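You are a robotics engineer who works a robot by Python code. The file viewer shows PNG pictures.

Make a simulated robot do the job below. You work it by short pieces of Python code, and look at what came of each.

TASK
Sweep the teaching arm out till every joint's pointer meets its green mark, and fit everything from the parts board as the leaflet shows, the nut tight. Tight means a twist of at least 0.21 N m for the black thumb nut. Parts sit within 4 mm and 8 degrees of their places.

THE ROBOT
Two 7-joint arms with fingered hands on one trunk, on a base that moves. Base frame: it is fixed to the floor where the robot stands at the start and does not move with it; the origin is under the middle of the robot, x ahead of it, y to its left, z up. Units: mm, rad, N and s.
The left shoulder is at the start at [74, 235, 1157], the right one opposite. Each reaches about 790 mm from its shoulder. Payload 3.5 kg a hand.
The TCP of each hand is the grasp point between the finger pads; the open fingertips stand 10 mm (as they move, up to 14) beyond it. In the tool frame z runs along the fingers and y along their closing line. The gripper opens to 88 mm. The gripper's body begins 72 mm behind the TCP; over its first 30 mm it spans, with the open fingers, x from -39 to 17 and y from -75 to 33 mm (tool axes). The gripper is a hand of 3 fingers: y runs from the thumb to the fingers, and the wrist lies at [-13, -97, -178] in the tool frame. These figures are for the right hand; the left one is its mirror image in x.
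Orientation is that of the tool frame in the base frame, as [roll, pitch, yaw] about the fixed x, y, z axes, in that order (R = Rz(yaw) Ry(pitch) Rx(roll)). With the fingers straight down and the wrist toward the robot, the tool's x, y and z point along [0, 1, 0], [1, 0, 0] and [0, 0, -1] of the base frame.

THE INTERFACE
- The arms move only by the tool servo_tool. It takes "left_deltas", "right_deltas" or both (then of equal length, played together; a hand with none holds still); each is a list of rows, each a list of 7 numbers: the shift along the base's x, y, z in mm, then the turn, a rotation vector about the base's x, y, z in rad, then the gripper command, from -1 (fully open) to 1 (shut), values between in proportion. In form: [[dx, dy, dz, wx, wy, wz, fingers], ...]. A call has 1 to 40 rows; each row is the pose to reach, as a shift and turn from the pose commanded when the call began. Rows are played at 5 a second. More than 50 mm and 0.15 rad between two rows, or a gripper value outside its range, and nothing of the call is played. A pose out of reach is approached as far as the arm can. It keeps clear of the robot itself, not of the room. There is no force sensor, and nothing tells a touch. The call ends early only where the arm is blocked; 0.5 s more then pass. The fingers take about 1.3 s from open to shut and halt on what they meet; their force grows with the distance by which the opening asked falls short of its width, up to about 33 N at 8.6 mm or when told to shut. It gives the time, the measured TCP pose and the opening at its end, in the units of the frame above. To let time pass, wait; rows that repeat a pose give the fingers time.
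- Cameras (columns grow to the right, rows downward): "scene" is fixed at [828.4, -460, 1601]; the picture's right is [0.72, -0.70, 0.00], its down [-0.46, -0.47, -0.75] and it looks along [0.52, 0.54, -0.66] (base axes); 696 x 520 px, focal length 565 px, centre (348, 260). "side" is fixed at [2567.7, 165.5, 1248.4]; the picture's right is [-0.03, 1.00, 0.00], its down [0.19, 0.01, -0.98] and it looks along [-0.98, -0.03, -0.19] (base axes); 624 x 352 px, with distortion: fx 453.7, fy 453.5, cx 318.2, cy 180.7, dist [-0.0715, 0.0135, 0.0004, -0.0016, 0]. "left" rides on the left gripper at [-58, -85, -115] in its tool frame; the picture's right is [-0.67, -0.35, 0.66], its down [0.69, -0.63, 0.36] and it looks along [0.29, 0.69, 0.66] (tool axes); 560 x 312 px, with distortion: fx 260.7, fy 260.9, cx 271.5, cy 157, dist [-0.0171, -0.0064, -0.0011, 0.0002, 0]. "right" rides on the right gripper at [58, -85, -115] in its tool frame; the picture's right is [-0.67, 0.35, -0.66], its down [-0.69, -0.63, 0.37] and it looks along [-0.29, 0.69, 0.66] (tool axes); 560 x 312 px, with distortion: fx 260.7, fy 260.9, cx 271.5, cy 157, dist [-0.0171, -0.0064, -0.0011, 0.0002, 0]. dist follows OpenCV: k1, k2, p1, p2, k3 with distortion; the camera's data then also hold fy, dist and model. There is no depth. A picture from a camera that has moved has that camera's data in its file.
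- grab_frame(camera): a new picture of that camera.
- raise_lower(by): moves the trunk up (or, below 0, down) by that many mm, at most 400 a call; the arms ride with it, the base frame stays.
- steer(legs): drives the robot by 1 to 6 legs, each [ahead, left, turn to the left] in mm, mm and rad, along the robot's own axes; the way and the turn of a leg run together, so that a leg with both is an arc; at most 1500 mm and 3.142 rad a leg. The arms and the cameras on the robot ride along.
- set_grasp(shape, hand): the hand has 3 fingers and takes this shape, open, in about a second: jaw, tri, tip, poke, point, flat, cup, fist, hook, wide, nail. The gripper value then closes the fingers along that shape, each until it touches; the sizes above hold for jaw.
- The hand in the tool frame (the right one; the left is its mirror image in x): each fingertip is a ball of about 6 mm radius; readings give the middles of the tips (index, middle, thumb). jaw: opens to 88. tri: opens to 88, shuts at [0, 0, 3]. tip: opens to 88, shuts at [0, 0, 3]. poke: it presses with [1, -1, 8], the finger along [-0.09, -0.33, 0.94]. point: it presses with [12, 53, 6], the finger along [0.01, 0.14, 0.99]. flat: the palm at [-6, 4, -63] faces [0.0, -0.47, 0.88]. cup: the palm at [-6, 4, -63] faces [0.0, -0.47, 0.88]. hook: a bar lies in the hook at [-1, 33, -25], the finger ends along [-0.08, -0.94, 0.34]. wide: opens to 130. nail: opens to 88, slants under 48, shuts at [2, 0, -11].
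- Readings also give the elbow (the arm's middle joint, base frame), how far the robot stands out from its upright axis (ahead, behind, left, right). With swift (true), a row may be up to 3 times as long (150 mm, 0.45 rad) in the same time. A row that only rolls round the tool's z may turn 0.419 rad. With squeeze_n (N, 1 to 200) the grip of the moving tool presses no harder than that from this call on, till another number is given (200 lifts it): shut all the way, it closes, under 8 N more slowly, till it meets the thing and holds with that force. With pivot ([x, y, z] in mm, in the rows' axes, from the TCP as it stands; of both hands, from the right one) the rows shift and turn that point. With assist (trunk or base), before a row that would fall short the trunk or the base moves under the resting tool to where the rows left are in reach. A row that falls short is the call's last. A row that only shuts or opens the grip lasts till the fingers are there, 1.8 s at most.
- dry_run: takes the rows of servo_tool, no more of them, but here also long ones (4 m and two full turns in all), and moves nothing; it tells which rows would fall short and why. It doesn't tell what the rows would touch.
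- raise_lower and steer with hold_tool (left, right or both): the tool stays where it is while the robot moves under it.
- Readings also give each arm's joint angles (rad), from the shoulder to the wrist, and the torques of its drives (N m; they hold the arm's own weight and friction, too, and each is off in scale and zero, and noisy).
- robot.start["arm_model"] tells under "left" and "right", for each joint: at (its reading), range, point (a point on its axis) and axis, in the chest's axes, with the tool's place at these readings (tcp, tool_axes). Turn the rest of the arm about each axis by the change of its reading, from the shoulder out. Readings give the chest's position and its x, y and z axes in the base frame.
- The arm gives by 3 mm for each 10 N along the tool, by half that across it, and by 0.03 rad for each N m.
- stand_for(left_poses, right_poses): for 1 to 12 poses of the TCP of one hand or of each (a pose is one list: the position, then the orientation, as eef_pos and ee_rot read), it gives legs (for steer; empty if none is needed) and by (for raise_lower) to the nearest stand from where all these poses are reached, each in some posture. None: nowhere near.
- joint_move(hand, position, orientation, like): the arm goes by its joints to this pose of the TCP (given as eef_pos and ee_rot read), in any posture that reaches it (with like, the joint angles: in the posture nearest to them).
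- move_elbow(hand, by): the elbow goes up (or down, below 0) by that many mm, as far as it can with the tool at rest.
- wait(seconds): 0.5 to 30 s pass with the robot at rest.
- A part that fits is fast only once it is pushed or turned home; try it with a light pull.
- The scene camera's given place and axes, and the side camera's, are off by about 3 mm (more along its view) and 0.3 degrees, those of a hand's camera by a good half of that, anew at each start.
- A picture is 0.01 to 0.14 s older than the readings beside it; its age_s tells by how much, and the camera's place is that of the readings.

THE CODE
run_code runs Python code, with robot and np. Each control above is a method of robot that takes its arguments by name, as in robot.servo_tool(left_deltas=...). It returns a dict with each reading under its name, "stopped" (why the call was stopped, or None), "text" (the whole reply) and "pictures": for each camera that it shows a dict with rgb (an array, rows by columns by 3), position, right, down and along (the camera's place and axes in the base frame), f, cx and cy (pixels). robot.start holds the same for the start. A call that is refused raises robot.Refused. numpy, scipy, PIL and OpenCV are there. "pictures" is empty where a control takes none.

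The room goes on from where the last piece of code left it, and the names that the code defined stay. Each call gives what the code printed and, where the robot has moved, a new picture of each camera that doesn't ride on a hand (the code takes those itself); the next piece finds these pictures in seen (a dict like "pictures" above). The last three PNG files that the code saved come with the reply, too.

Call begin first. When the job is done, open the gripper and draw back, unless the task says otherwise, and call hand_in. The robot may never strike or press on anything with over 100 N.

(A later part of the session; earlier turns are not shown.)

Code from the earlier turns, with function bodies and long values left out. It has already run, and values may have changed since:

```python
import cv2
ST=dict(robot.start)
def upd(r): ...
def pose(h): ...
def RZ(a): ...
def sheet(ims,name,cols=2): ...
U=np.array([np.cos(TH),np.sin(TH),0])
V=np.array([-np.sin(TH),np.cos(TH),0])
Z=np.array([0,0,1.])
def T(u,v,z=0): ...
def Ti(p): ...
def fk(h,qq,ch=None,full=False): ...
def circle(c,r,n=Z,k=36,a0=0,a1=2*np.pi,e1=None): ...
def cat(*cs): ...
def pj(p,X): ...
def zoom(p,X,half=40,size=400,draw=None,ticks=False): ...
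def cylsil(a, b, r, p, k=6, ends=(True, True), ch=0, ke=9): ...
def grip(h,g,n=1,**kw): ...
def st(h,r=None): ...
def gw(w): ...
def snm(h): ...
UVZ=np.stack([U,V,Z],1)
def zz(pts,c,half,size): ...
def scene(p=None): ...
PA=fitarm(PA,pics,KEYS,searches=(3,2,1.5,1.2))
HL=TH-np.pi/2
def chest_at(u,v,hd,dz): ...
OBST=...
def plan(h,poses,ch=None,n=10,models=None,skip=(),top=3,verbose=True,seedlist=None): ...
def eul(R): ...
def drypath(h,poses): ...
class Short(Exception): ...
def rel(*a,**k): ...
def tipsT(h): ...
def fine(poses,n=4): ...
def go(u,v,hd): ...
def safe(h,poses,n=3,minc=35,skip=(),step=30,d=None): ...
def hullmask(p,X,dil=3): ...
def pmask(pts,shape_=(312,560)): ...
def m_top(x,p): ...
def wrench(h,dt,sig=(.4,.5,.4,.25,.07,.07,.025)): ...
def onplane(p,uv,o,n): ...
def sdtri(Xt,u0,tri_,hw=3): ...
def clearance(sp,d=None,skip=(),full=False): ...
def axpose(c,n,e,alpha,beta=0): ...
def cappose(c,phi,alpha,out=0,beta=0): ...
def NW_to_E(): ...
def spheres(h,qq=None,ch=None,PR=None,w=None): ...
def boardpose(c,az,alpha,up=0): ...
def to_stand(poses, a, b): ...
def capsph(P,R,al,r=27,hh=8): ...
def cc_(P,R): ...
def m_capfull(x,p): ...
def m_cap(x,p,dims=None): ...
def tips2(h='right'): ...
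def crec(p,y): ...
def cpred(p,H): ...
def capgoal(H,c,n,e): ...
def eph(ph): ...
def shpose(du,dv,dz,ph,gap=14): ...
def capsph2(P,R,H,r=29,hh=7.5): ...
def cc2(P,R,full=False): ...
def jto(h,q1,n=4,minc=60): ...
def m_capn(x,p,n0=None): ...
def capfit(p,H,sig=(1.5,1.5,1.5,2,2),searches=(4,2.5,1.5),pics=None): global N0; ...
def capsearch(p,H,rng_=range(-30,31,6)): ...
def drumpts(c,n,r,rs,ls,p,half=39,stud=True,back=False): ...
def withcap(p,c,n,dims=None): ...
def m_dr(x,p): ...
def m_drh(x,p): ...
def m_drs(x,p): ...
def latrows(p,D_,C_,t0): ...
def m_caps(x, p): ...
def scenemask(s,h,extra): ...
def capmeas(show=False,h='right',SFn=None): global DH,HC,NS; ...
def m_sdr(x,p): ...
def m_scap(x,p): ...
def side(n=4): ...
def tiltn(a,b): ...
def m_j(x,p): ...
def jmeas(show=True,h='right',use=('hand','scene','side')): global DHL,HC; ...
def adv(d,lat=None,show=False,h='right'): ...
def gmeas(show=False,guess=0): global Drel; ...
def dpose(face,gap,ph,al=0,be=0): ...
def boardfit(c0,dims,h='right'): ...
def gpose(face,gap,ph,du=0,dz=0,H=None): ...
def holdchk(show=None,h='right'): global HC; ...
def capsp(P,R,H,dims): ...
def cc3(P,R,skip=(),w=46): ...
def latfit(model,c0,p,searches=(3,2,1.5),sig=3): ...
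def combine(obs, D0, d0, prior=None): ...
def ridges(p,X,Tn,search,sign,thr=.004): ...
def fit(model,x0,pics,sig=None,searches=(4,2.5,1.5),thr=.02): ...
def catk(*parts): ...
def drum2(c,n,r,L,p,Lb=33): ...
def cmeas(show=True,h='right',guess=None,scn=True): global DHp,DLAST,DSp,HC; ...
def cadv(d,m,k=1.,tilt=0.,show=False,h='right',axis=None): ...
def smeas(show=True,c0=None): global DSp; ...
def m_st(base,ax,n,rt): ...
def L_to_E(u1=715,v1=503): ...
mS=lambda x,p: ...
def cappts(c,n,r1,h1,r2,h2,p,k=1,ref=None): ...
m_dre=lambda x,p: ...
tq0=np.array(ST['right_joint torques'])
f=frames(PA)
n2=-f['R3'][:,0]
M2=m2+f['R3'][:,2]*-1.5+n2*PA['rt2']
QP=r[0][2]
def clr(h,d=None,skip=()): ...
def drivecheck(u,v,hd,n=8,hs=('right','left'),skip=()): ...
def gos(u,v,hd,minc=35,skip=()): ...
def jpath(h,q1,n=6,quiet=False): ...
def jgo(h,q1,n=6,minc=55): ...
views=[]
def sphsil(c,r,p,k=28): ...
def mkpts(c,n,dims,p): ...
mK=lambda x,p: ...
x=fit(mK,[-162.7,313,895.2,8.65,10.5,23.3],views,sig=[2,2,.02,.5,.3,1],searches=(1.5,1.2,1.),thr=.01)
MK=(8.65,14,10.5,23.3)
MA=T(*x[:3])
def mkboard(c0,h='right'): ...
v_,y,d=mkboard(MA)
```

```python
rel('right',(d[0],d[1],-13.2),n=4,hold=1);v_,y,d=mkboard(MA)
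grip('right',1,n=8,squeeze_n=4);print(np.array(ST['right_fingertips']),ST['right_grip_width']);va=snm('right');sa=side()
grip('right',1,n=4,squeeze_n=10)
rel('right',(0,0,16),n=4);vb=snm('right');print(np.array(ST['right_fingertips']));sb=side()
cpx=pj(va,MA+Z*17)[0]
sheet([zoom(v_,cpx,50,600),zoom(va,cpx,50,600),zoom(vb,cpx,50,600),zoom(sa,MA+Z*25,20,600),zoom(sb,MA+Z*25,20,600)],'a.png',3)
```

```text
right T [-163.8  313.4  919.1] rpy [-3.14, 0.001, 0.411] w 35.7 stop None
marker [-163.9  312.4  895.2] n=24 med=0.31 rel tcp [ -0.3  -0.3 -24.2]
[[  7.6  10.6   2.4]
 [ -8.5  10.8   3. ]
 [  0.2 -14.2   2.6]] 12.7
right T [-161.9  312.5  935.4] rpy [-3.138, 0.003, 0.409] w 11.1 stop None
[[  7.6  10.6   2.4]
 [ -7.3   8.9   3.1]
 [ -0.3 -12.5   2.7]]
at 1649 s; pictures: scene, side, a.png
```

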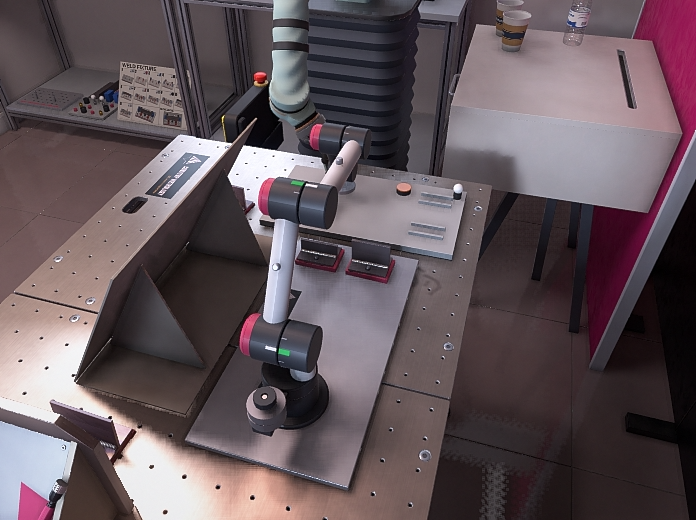

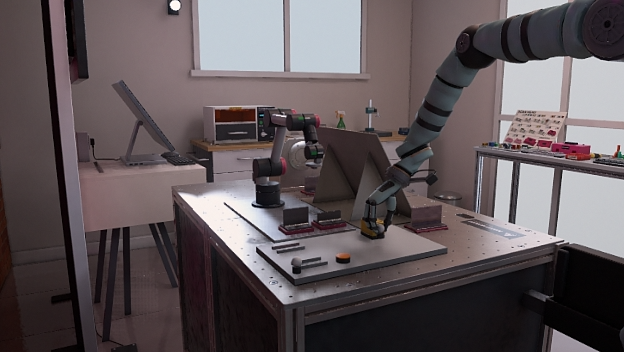

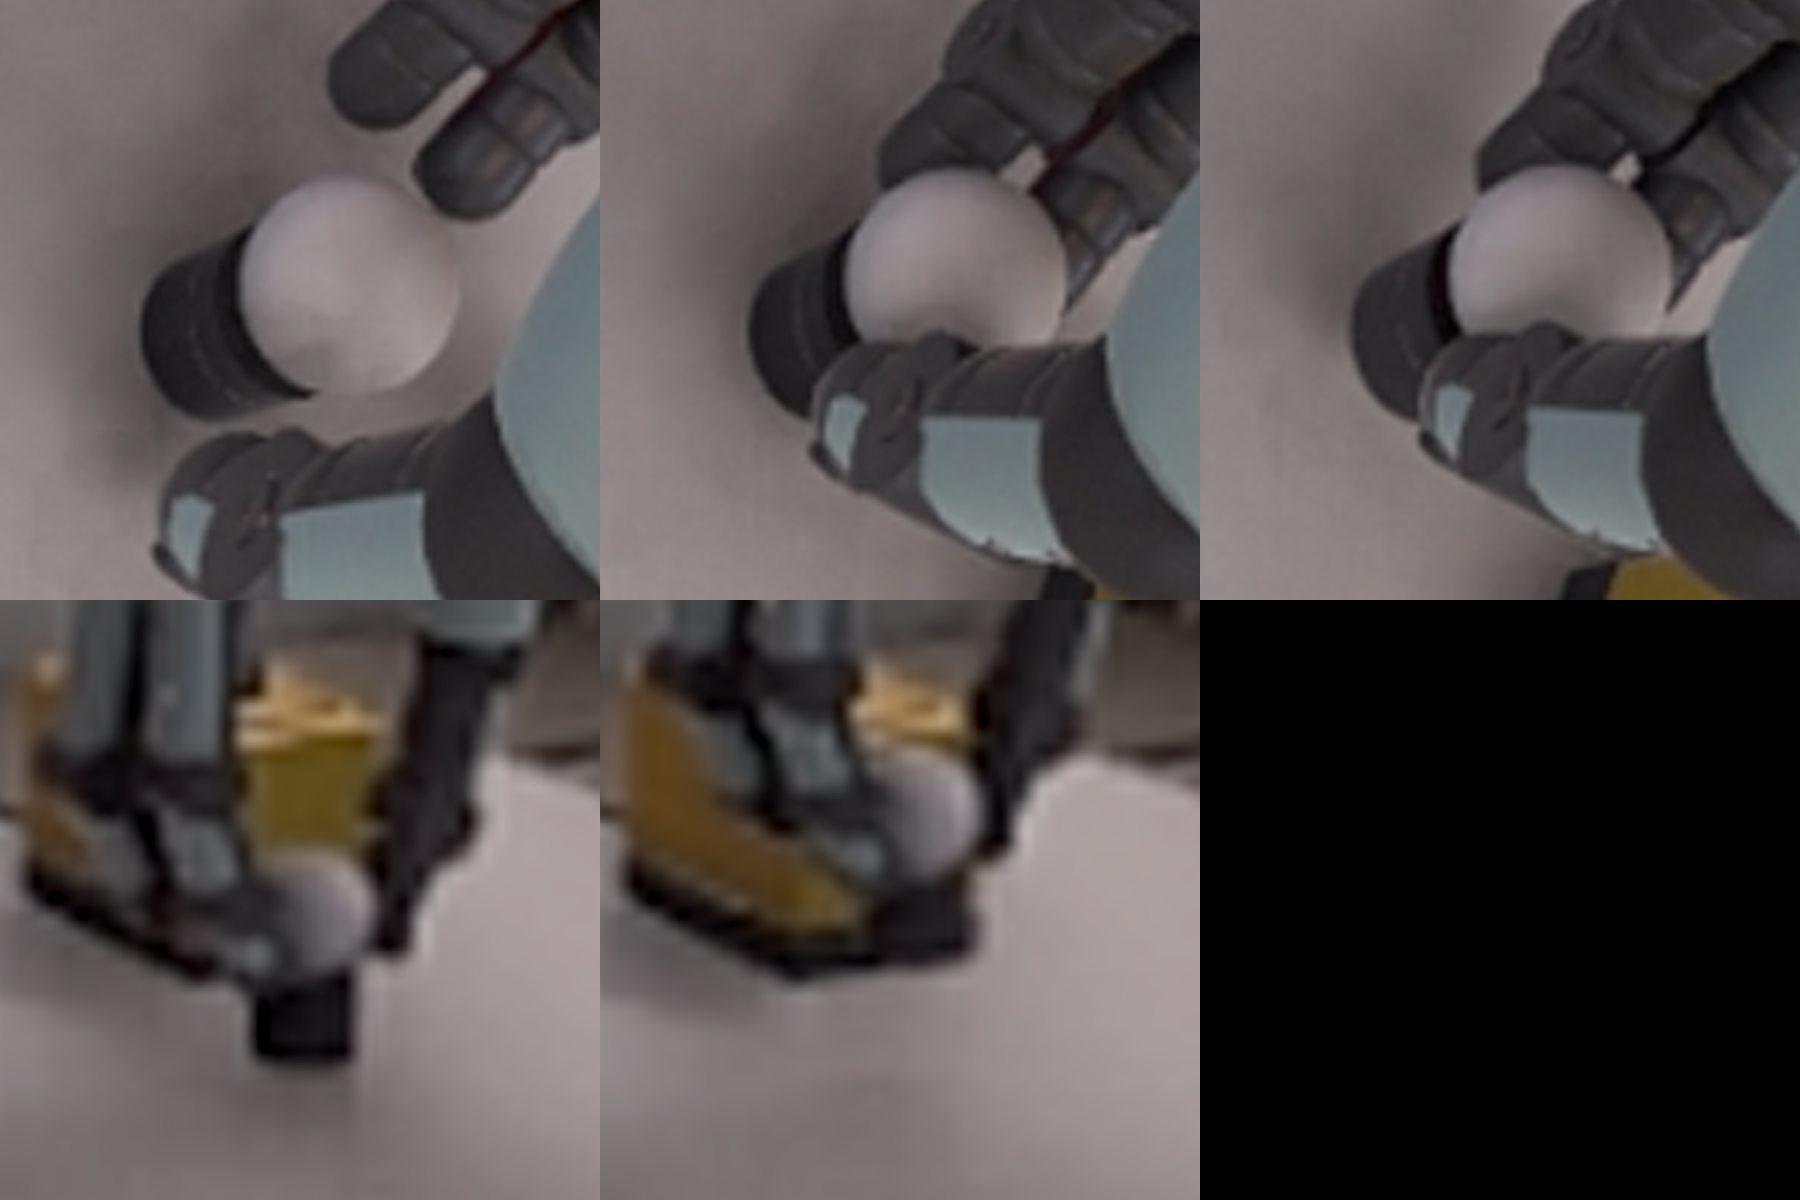

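```python
del OBST['mkA']
CM=pmask(zz([(200,440),(210,375),(245,328),(320,322),(345,310),(385,330),(495,325),(510,280),(600,160),(600,600),(230,600)],cpx,50,600))
def mkpts2(B,n,p,dims=None):
    rs,hs,rb,hb=dims or MK;return mkpts(B-n*hb,n,(rs,hs,rb,hb),p)
def mkfit(p,H,sig=(.6,.6,.6,3,3),searches=(3,2,1.5),dims=None):
    B0=p['P']+p['R']@H[0];n0=p['R']@H[1];e1=p['R'][:,0];e1=e1-n0*(e1@n0);e1/=np.linalg.norm(e1);e2=np.cross(n0,e1)
    def dec(y):
        n=n0+(e1*y[3]+e2*y[4])/50;return B0+p['R']@y[:3],n/np.linalg.norm(n)
    y=fit(lambda y,p:mkpts2(*dec(y),p,dims),np.zeros(5),[p],sig=list(sig),searches=searches,thr=.012);B,n=dec(y)
    return B,n,(p['R'].T@(B-p['P']),p['R'].T@n)
# calibrate the dimensions on the upright marker, close up
q=dict(v_);q['mask']=pmask(zz([(140,540),(160,470),(220,420),(310,415),(440,410),(490,380),(500,300),(600,190),(600,600),(160,600)],cpx,50,600))
yc=fit(lambda y,p:mkpts(T(y[0],y[1],895.2),Z,(y[2],14,y[3],y[4]),p),[*Ti(MA)[:2],8.65,10.5,23.3],[q],sig=[2,2,.5,.5,1],searches=(2,1.5,1.2),thr=.008);print(yc,fit.info)
vb['mask']=CM;HM=(np.array([0,0,1.5]),np.array([0,0,-1.]))
for dims in (MK,(yc[2],14,yc[3],yc[4])):
    B,n,H=mkfit(vb,HM,dims=dims);print(H[0],np.degrees(H[1][:2]),fit.info)
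sheet([zoom(q,cpx,50,600,mkpts(T(yc[0],yc[1],895.2),Z,(yc[2],14,yc[3],yc[4]),q)[0]),zoom(vb,cpx,50,600,mkpts2(B,n,vb,dims)[0])],'a.png',2)
```

```text
[-163.8  312.4    8.7   10.4   23.7] n=51 med=0.18
[ 0.2  0.2 -1.7] [0.9 1.9] n=35 med=0.13
[ 0.3  0.  -1.9] [1.6 0.9] n=35 med=0.15
at 1649 s; pictures: a.png
```

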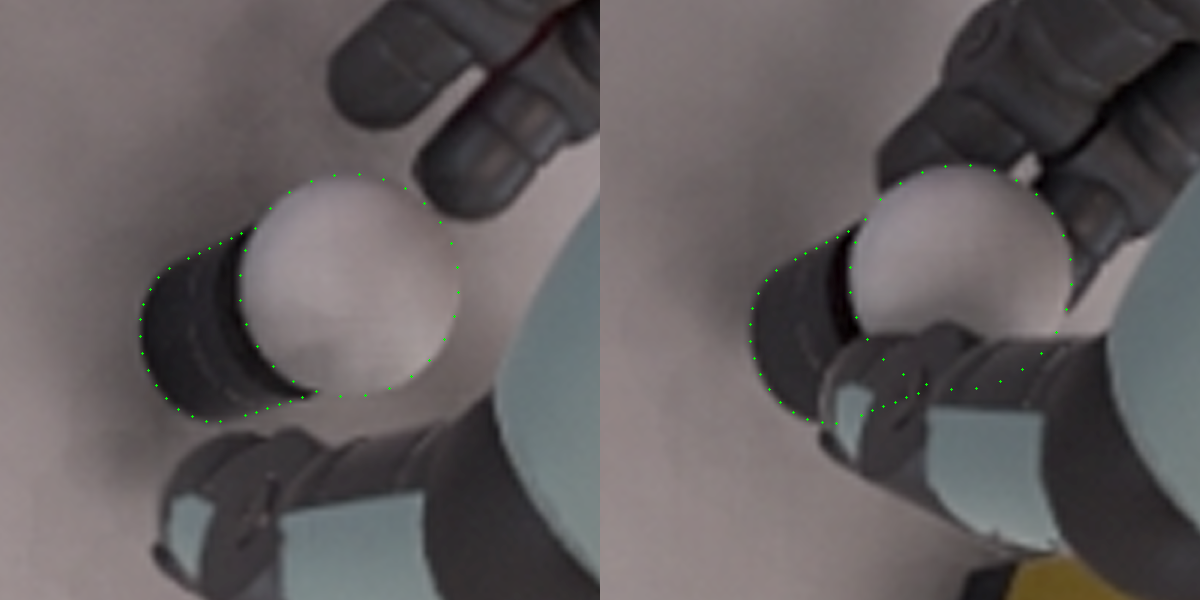

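```python
MK=(8.7,14,10.4,23.7);HM=H
def mhold(show=None,h='right'):
    global HM
    v=snm(h);v['mask']=CM;B,n,HM=mkfit(v,HM);print('hold',HM[0].round(1).tolist(),'tilt',np.degrees(HM[1][:2]).round(1).tolist(),fit.info,'w',ST[h+'_grip_width'])
    if show: sheet([zoom(v,cpx,50,600,mkpts2(B,n,v)[0])],show,1)
    return v,B,n
def mpose(base,n,gap,e,off=0): return capgoal(HM,base+n*(gap+MK[3])+off,n,e)
azv=lambda a:U*np.cos(np.radians(a))+V*np.sin(np.radians(a))
safe('right',[boardpose(MA+U*10,85,0,110),boardpose(MA+U*30,85,0,200)],n=2,minc=15,step=20)
_=mhold()
gos(600,450,HL)
r=plan('right',[mpose(M2,n2,55,azv(58)),mpose(M2,n2,20,azv(58)),mpose(M2,n2,0,azv(58))],chest_at(340,403,HL,200),models=[PA]*3,top=1,skip=['m2'],seedlist=[np.array([-0.2,2.14,-1.26,0.75,-2.13,-1.23,-0.84])]);QM=r[0][2]
jgo('right',QM,n=5);_=mhold('a.png');print(ST['chest position'],ST['trunk travel left (down, up)'])
drivecheck(340,403,HL)
```

```text
[-157.0, 314.0, 972.0] (31, 'scanner', 'tip') elb [-1.0, 439.0, 1390.0] mg 0.80
   [-154.0, 311.0, 1010.0] (60, 'scanner', 'tip') elb [4.0, 440.0, 1424.0] mg 0.68
   [-143.0, 314.0, 1053.0] (103, 'scanner', 'tip') elb [18.0, 436.0, 1468.0] mg 0.53
   [-133.0, 312.0, 1097.0] (147, 'scanner', 'tip') elb [35.0, 438.0, 1508.0] mg 0.39
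[-0.058, 2.178, -1.435, 1.632, -1.925, -0.831, -2.037]
hold [0.5, 0.1, -2.2] tilt [2.1, 1.2] n=35 med=0.15 w 11.1
drive clearance (147, 'scanner', 'tip')
base [2128.8, 765.7, -1.074] T [604.3 451.6   0. ] None t 1654.5
  margin 0.41 (59, 't2', 'knuckle') [-0.19, 2.16, -1.31, 0.81, -2.06, -1.2, -0.87] -> [-0.21, 2.09, -1.24, 0.87, -2.1, -1.05, -1.0] elbowT [-167.  319. 1482.]
joint path clearance (173, 'capS', 'tip')
right T [-231.4  281.3 1304.4] rpy [2.993, -0.092, -0.054] w 9.8 stop None
[-0.173, 2.166, -1.335, 0.815, -2.042, -1.204, -0.883] (174, 'capS', 'tip')
hold [0.5, -0.2, -2.3] tilt [1.7, 0.6] n=35 med=0.19 w 9.8
[2111.5, 787.8, 1356.7] [-430.0, 24.0]
drive clearance (95, 'wr', 'tip')
at 1660 s; pictures: scene, side, a.png
```

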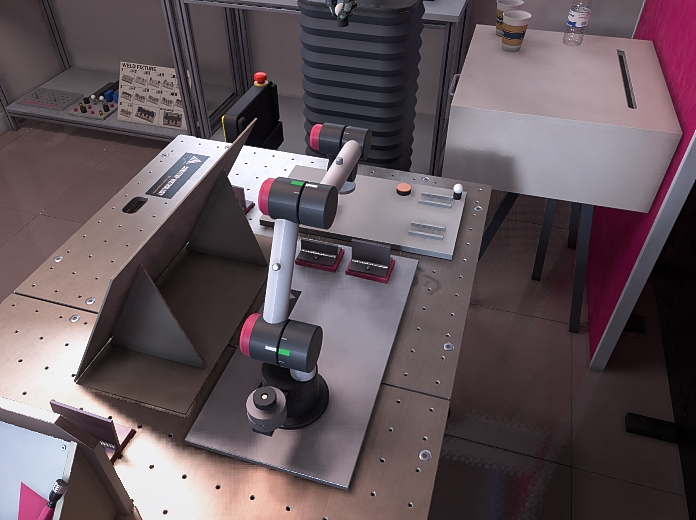

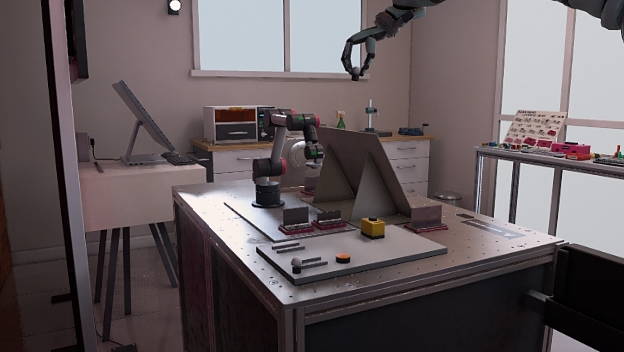

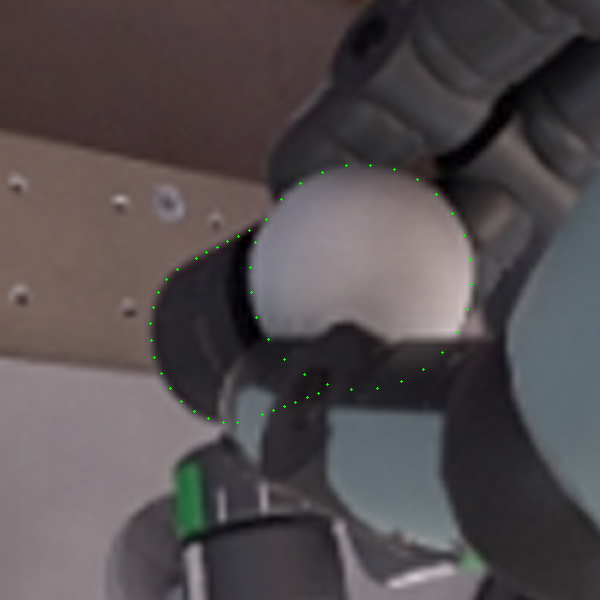

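```python
gos(420,395,HL);gos(345,395,HL)
_=mhold()
tg=[mpose(M2,n2,50,azv(55)),mpose(M2,n2,25,azv(55))];print(drypath('right',fine([pose('right')]+tg,3)))
views=[]
for t_ in tg:
    safe('right',[t_],n=2,minc=15,skip=['m2'],step=10);v,B,n=mhold();views.append(v)
s=scene();sd=side()
sheet([zoom(views[0],cpx-[20,-5],60,600),zoom(v,cpx-[20,-5],60,600),zoom(s,M2+Z*20,32,600),zoom(sd,M2+Z*20,20,600)],'a.png',2)
```

```text
drive clearance (94, 'wr', 'tip')
base [1990.3, 626.6, -1.072] T [416.3 395.1   0. ] None t 1661.8
drive clearance (91, 'wr', 'tip')
base [1928.5, 590.3, -1.071] T [344.7 392.6   0. ] None t 1663.8
hold [0.5, -0.4, -2.8] tilt [0.1, -0.2] n=35 med=0.15 w 10.6
every row is in reach
   [-492.0, 213.0, 1281.0] (82, 't2', 'tip') elb [-165.0, 360.0, 1494.0] mg 0.42
   [-490.0, 202.0, 1267.0] (66, 't2', 'tip') elb [-165.0, 350.0, 1494.0] mg 0.41
[-0.429, 2.155, -0.97, 0.829, -2.417, -1.0, -0.745]
hold [0.7, -0.2, -3.2] tilt [0.4, 0.1] n=35 med=0.11 w 10.5
   [-492.0, 200.0, 1252.0] (51, 't2', 'tip') elb [-166.0, 354.0, 1489.0] mg 0.43
   [-492.0, 202.0, 1239.0] (38, 't2', 'tip') elb [-170.0, 354.0, 1484.0] mg 0.41
[-0.45, 2.115, -0.923, 0.855, -2.449, -0.93, -0.798]
hold [0.7, -0.3, -3.4] tilt [0.4, -0.1] n=35 med=0.12 w 10.5
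at 1668 s; pictures: scene, side, a.png
```

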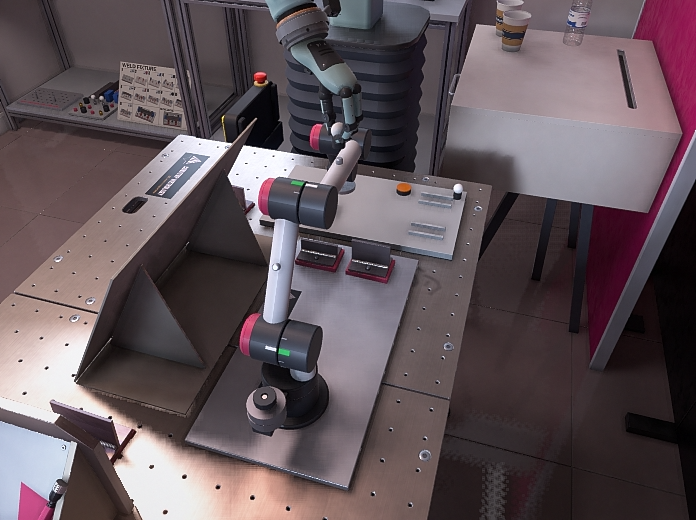

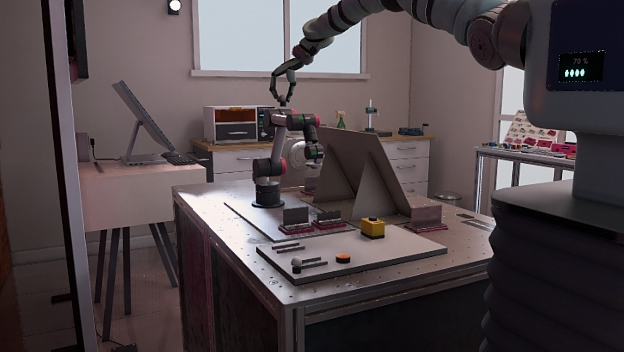

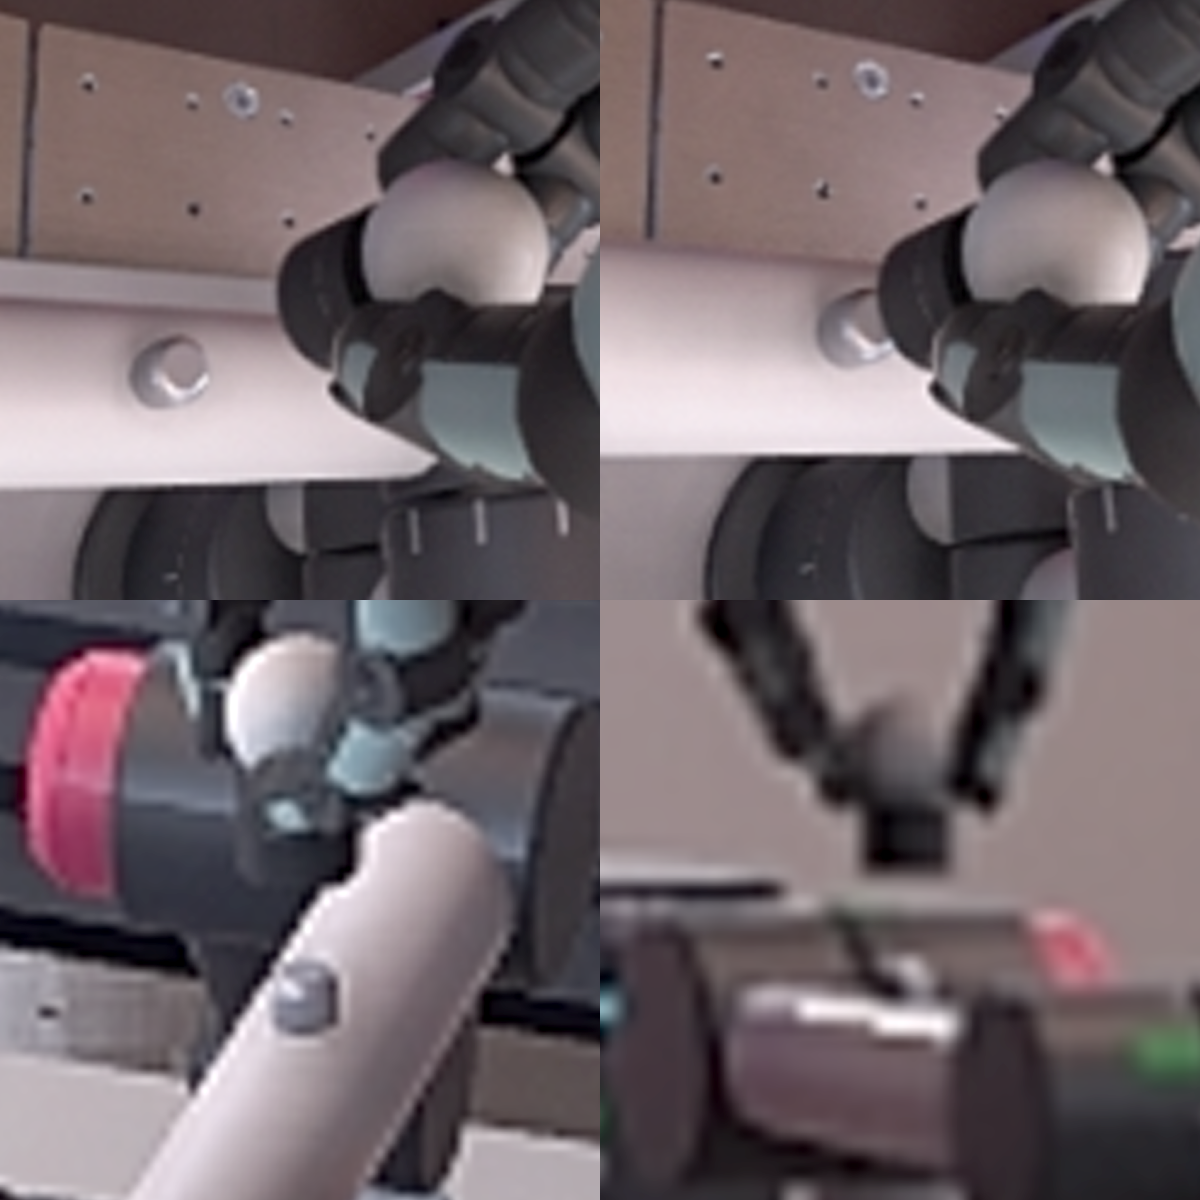

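```python
def studpts(c,n,ax,p,rt,rs=5.,h=8.,ch=1.2,tube=True,L=35):
    # c: point of the tube's surface under the stud's middle; n: stud axis; ax: tube axis
    w=p['position']-c;w=w-n*(w@n);d=np.linalg.norm(w);w/=d;al=np.arccos(min(rs/d,.99));lt=np.cross(n,ax)
    X,Tn=circle(c,rs,n,14,-al+.1,al,w);y=(X-c)@lt;X=X+n*(np.sqrt(rt*rt-y*y)-rt)[:,None]
    out=[(X,Tn),cylsil(c,c+n*h,rs,p,k=4,ends=(False,True),ch=ch,ke=10)]
    if tube: out.append(cylsil(c-n*rt-ax*L,c-n*rt+ax*L,rt,p,k=14,ends=(False,False)))
    return cat(*out)
a2=f['R3'][:,2]
pv=dict(views[0]);pv['mask']=CM|hullmask(pv,np.r_[mkpts2(*cpred(pv,HM),pv)[0]],3)
ms=lambda x,p:studpts(T(*x[:3]),n2,a2,p,x[3],x[4],x[5])
xh=fit(ms,np.r_[Ti(M2),14.2,5,8],[pv],sig=[2,2,1,.5,.5,1],searches=(4,3,2,1.5));print(xh,fit.info)
xs=fit(ms,np.r_[Ti(M2),14.2,5,8],[s],sig=[1,1,1,.5,.5,1],searches=(3,2,1.5,1.2));print(xs,fit.info)
xj=fit(ms,np.r_[Ti(M2),14.2,5,8],[pv,s],sig=[2,2,2,.5,.5,1],searches=(3,2,1.5,1.2));print(xj,fit.info)
sheet([zoom(pv,M2,45,800,ms(xh,pv)[0]),zoom(s,M2,22,800,ms(xs,s)[0])],'a.png',2)
```

```text
[-493.2  201.8 1192.7   14.2    4.5    7.7] n=59 med=0.20
[-491.9  201.6 1193.1   14.2    4.9    7.9] n=60 med=0.19
[-492.8  201.8 1192.9   14.2    4.4    9. ] n=119 med=0.24
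at 1668 s; pictures: a.png
```

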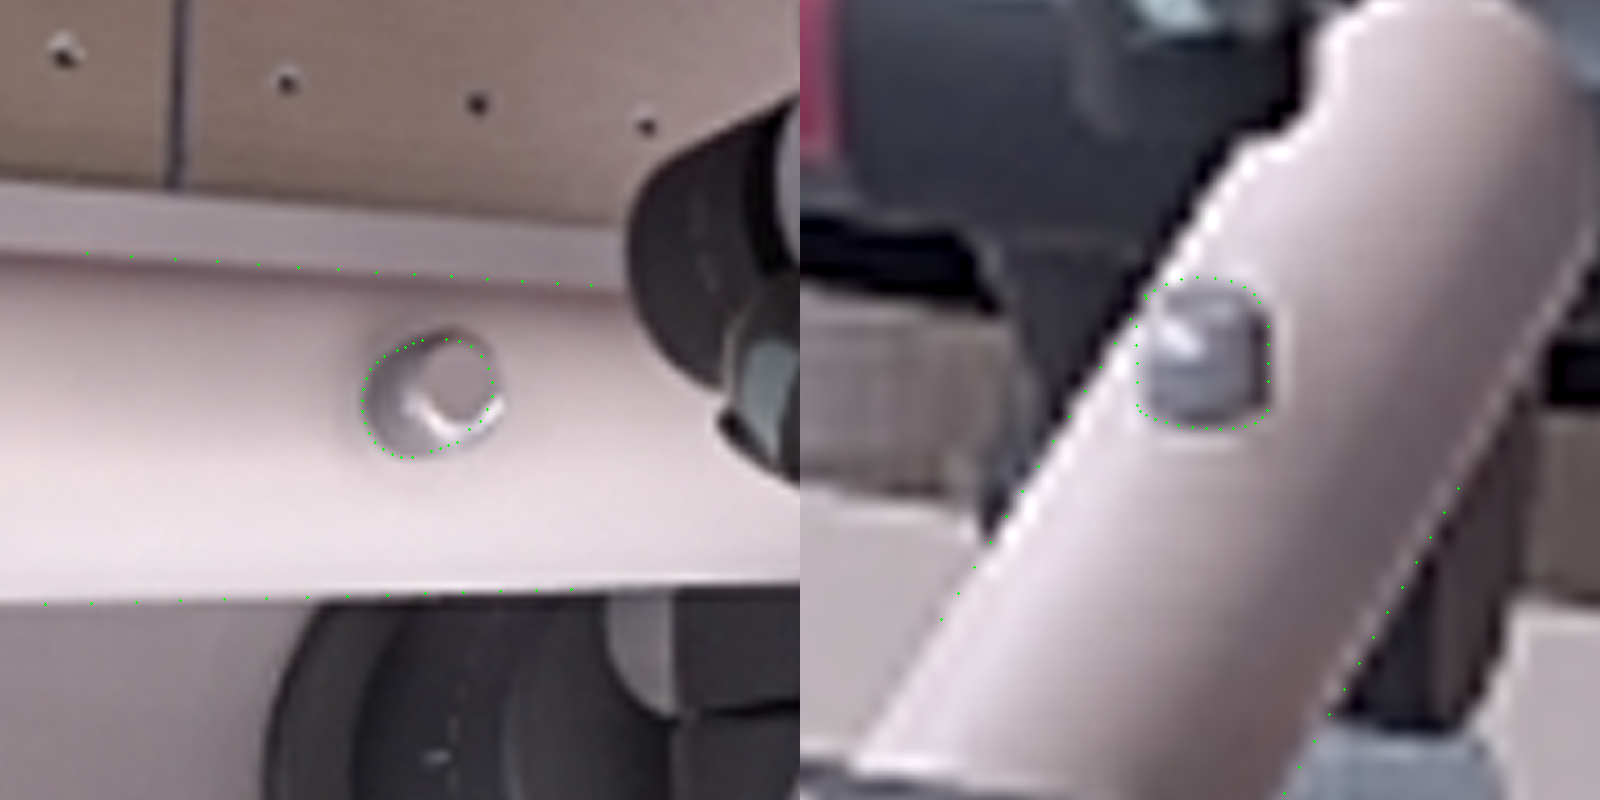

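```python
SB=dict(n=n2,ax=a2,rt=14.2);SH=T(*xh[:3]);SS=T(*xs[:3])
def fingermask(s,h,wd=13):
    m=np.zeros(s['rgb'].shape[:2],'u1');P,R=pose(h);ft=np.array(ST[h+'_fingertips']);off=FOFF
    for k in (0,1,2):
        a=P+R@ft[k]+off;b=P+R@(ft[k]+[0,np.sign(ft[k][1])*14,-30])+off;ra=6.5*s['f']/np.linalg.norm(a-s['position'])
        if (a-s['position'])@s['along']<(P+off-s['position'])@s['along']+6: cv2.line(m,tuple(np.round(pj(s,a)[0]).astype(int)),tuple(np.round(pj(s,b)[0]).astype(int)),1,int(2*ra+3))
    return m>0
FOFF=np.zeros(3)
def mmeas(show=True,h='right',usescene=True):
    global HM,SH,SS,FOFF
    n0,ax,rt=SB['n'],SB['ax'],SB['rt'];sm=lambda c,p:studpts(c,n0,ax,p,rt,4.9,8,1.5)
    p=snm(h);p['mask']=CM;B,n,HM=mkfit(p,HM,searches=(2,1.5,1.2));i1=fit.info;C_=B-n*MK[3]
    q=dict(p);q['mask']=CM|hullmask(p,np.r_[mkpts2(B,n,p)[0]],2)
    xd=fit(lambda y,p:sm(T(*y),p),Ti(SH),[q],sig=[1]*3,searches=(3,2,1.5));D_=T(*xd);i2=fit.info;d0=C_-D_
    s=scene();FOFF=SS-D_;fm=fingermask(s,h);s2=dict(s);s2['mask']=fm|hullmask(s,mkpts2(B+FOFF,n,s)[0],1)
    Ds,i4=latfit(sm,SS,s2,searches=(2,1.5,1.2),sig=.7);SS=Ds
    s['mask']=fm;mc_=lambda c,p:mkpts(c,n,MK,p);Cs,i3=latfit(mc_,Ds+d0,s,searches=(2.5,2,1.5,1.2),sig=2)
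    rr=(D_-p['position'])/np.linalg.norm(D_-p['position'])
    d,res,sg=combine([(p,D_,C_,.2),(s,Ds,Cs,.3)],Ds,d0,prior=[(rr,rr@d0,2.)]);gap=d@n0;off=d-n0*gap;F_=np.stack([ax,np.cross(n0,ax),n0],1)
    print('gap %.2f'%gap,'off(ax,lat)',(off@F_)[:2].round(2).tolist(),'n',np.degrees(n@F_)[:2].round(1).tolist(),'| handonly',(d0@F_).round(1).tolist(),'res',res.round(1).tolist(),'HM',HM[0].round(1).tolist(),i1,i2,i3,i4,'w',ST[h+'_grip_width'],'SS',Ti(SS),'F',wrench(h,np.array(ST[h+'_joint torques'])-tq0)[0].tolist())
    if show: sheet([zoom(p,C_,50,800,np.r_[mkpts2(B,n,p)[0],sm(D_,p)[0]]),zoom(s,Ds+n0*15,28,800,np.r_[mc_(Cs,s)[0],sm(Ds,s)[0]])],'a.png',2)
    return dict(gap=gap,off=off,n=n,C=C_,D=D_,p=p,s=s,d0=d0)
def madv(d,m,k=1.,tilt=0.,show=False,h='right',extra=0):
    ax=SB['n'];w=np.cross(m['n'],ax)*tilt;P,R=pose(h);v=-ax*d-m['off']*k+np.cross(w,P-m['C'])+extra
    rel(h,v,w,tf=False,n=max(2,int(abs(d)/2)+1),quiet=True);return mmeas(show)
tq0=np.array(ST['right_joint torques'])
m=mmeas();m=madv(m['gap']-17,m,.7,.7,True)
```

```text
gap 24.26 off(ax,lat) [1.35, 1.02] n [0.3, -0.1] | handonly [2.4, 1.4, 25.8] res [0.1, 0.0, 0.2, -0.2, 1.0] HM [0.8, -0.4, -3.6] n=35 med=0.08 n=42 med=0.11 n=33 med=0.17 n=58 med=0.16 w 10.5 SS [-491.9  201.5 1193.1] F [0.0, 0.0, 0.0]
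gap 16.55 off(ax,lat) [0.71, 0.76] n [0.4, 0.1] | handonly [2.0, 1.2, 18.4] res [0.3, 0.0, 0.5, -0.2, 1.2] HM [0.8, -0.6, -3.7] n=35 med=0.09 n=35 med=0.14 n=35 med=0.18 n=55 med=0.18 w 10.5 SS [-491.8  201.5 1193.2] F [0.4, 0.2, -0.0]
at 1669 s; pictures: scene, side, a.png
```

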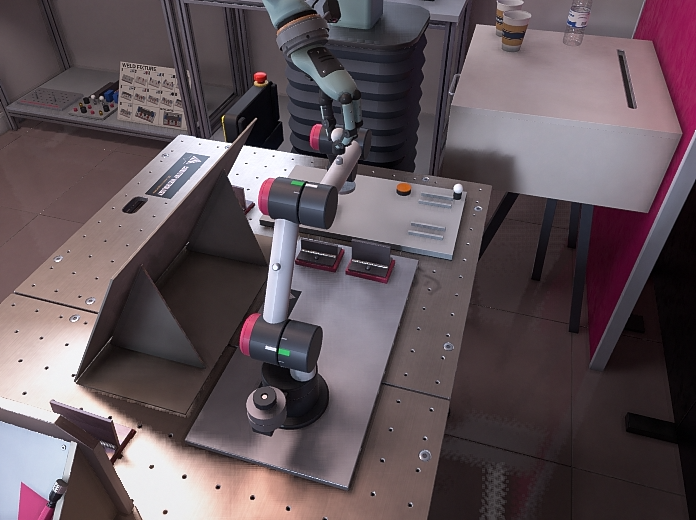

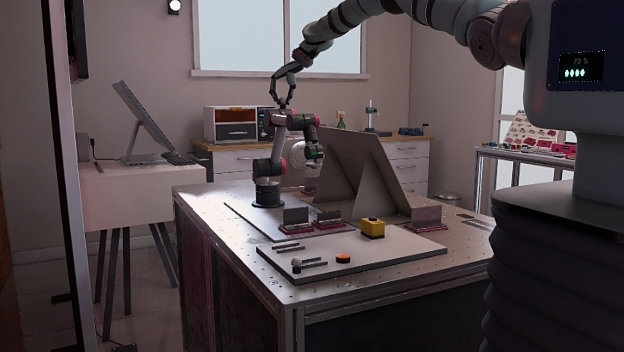

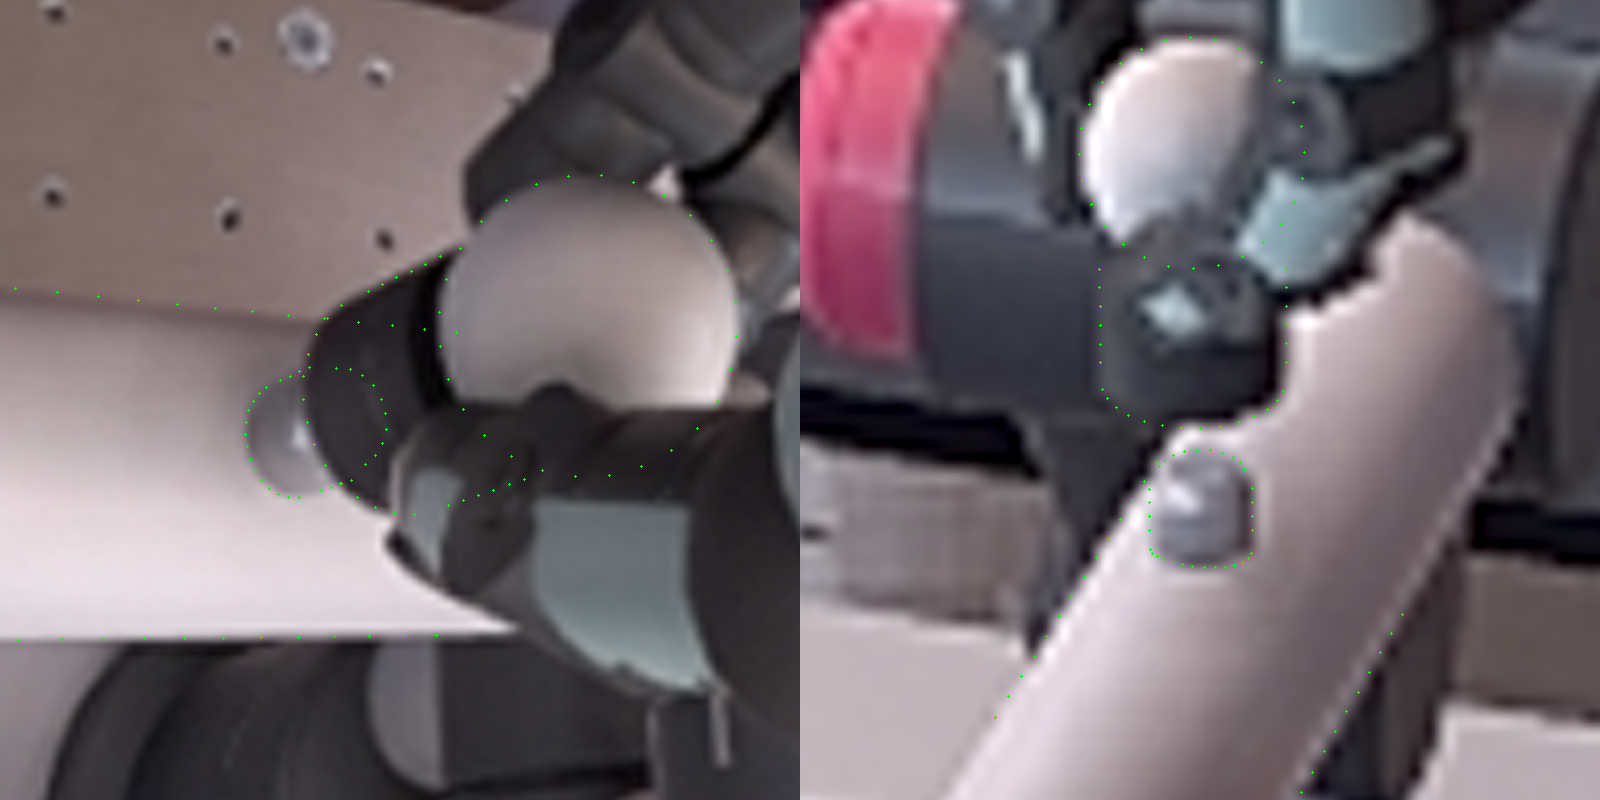

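```python
m=madv(3,m,1,0);m=madv(2.5,m,.7,0,True)
```

```text
gap 13.16 off(ax,lat) [-0.46, -0.15] n [0.5, 0.2] | handonly [1.1, 0.4, 15.4] res [0.2, 0.0, 0.3, -0.2, 1.4] HM [0.9, -0.7, -3.9] n=35 med=0.08 n=32 med=0.12 n=34 med=0.21 n=55 med=0.20 w 10.5 SS [-491.8  201.5 1193.1] F [0.2, 0.9, 0.6]
gap 12.10 off(ax,lat) [0.24, -0.28] n [0.5, 0.2] | handonly [1.8, 0.4, 14.4] res [-0.0, 0.0, -0.0, -0.2, 1.5] HM [0.9, -0.8, -4.0] n=35 med=0.07 n=31 med=0.15 n=34 med=0.13 n=56 med=0.18 w 10.5 SS [-492.   201.5 1192.9] F [-0.8, -0.1, -1.1]
at 1670 s; pictures: scene, side, a.png
```

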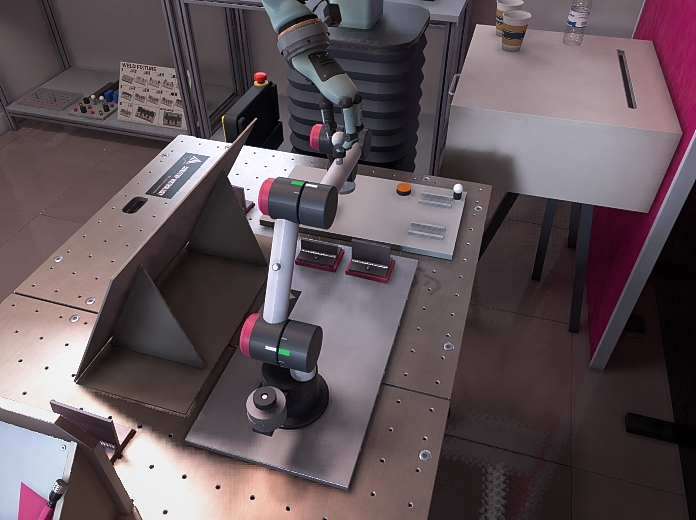

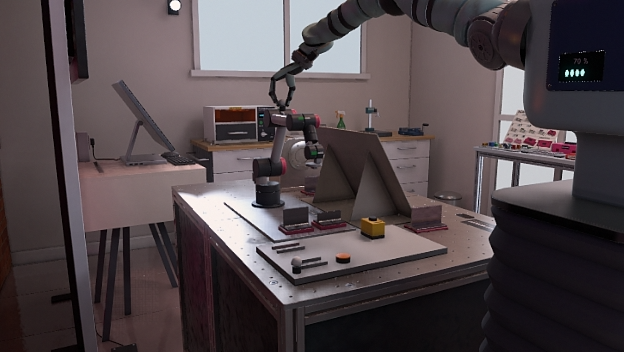

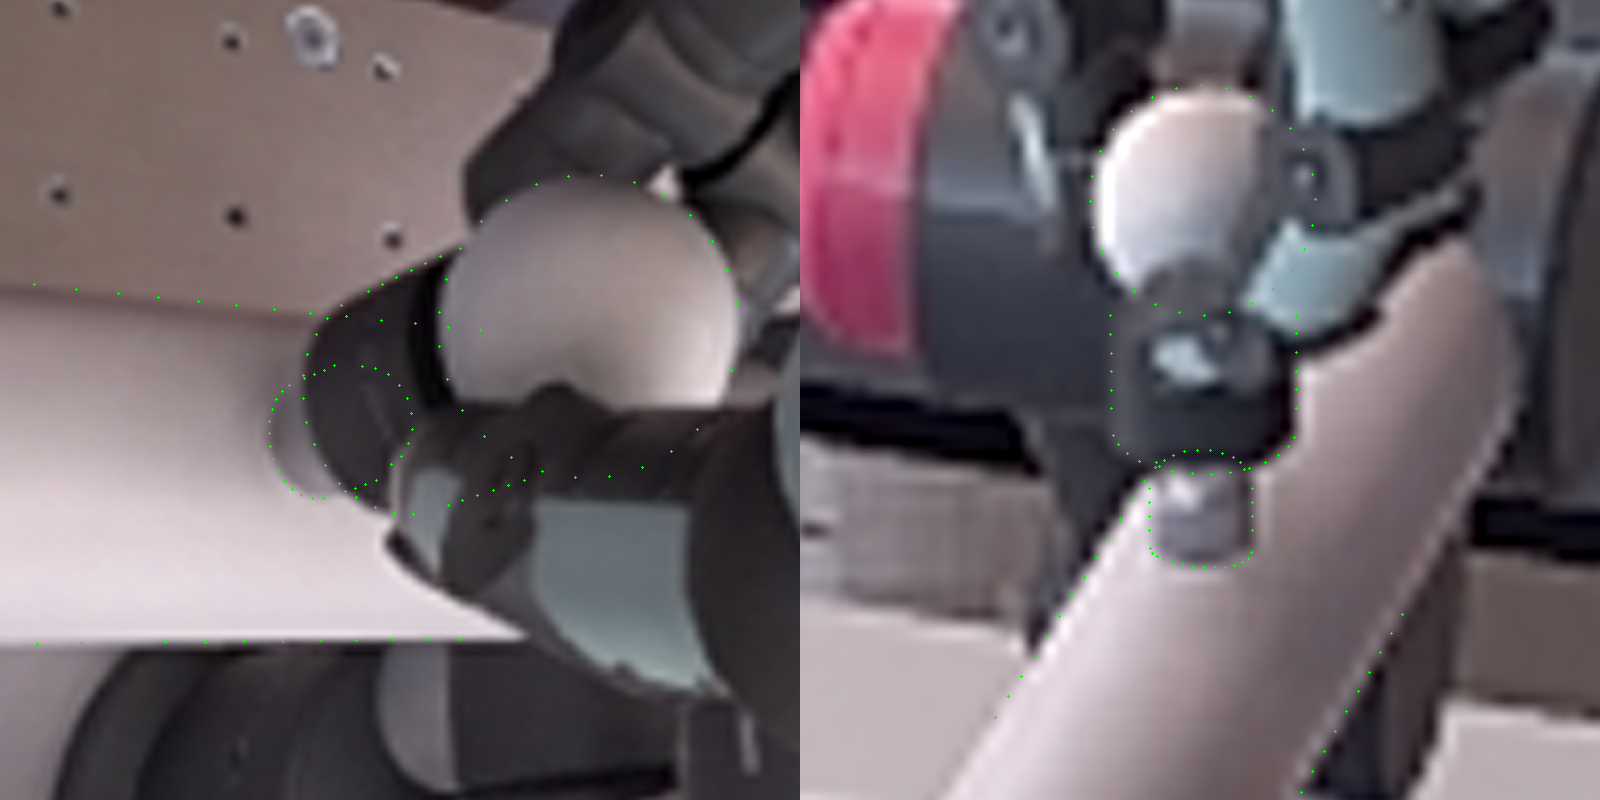

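```python
g_=m['gap']
def smk(h='right',held=True,half=28):
    global g_,HM
    n0,ax=SB['n'],SB['ax'];lt=np.cross(n0,ax);n=n0
    if held:
        p=snm(h);p['mask']=CM;B,n,HM=mkfit(p,HM,sig=(.3,.3,.3,3,3),searches=(2,1.5,1.2))
    s=scene();s['mask']=fingermask(s,h);mc_=lambda y,p:mkpts(SS+n0*y[0]+lt*y[1],n,MK,p)
    y=fit(mc_,[g_,0],[s],sig=[3,.5],searches=(2.5,2,1.5,1.2));g_=y[0]
    F_=wrench(h,np.array(ST[h+'_joint torques'])-tq0)[0]
    print('gap %.2f lat %.2f'%tuple(y),fit.info,'tilt',np.degrees([n@ax,n@lt]).round(1).tolist(),'HM',HM[0].round(1).tolist(),'tcp',Ti(pose(h)[0]).tolist(),'F',F_.tolist(),'w',ST[h+'_grip_width'])
    return zoom(s,SS+n0*15,half,480,mc_(y,s)[0]),F_
ims=[];tq0=np.array(ST['right_joint torques'])
for d in (3,2,2,2,2,1.5,1.5):
    rel('right',-n2*d,tf=False,n=3,quiet=True);g_-=d*.7;im,F_=smk();ims.append(im)
    if F_[2]<-4: break
sheet(ims,'a.png',4)
```

```text
gap 8.55 lat -0.40 n=35 med=0.12 tilt [0.6, 0.2] HM [0.9, -0.8, -4.0] tcp [-494.7747211600634, 201.36090807547905, 1222.6] F [1.0, 0.7, 1.8] w 10.5
gap 6.37 lat -0.20 n=33 med=0.15 tilt [0.6, -0.3] HM [1.0, -0.8, -4.0] tcp [-494.02804239460573, 202.3213615211049, 1219.8] F [1.5, 1.6, 1.1] w 10.5
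gap 3.84 lat -0.22 n=35 med=0.10 tilt [1.1, -1.0] HM [1.0, -0.8, -4.0] tcp [-494.11856472267715, 200.8924438509362, 1217.9] F [2.0, 0.7, 0.5] w 10.5
gap 3.03 lat -0.31 n=33 med=0.13 tilt [0.8, -0.4] HM [1.0, -0.8, -4.0] tcp [-493.4455308454513, 202.34744398842975, 1217.2] F [1.6, 0.9, 0.3] w 10.5
gap 0.94 lat -0.16 n=33 med=0.18 tilt [-0.2, -0.1] HM [0.9, -0.8, -4.1] tcp [-495.02429576286863, 201.95057960916083, 1214.8] F [1.2, 0.9, 0.8] w 10.5
gap 0.28 lat -0.29 n=33 med=0.09 tilt [1.0, 0.8] HM [0.8, -0.9, -4.1] tcp [-492.7561319562128, 201.51996035021284, 1214.8] F [3.0, 0.4, -1.4] w 10.6
gap 0.22 lat -0.22 n=34 med=0.10 tilt [0.9, 1.1] HM [0.7, -1.0, -4.2] tcp [-492.8036943771199, 201.43199549292618, 1214.6] F [3.7, 0.5, -3.3] w 10.6
at 1676 s; pictures: scene, side, a.png
```

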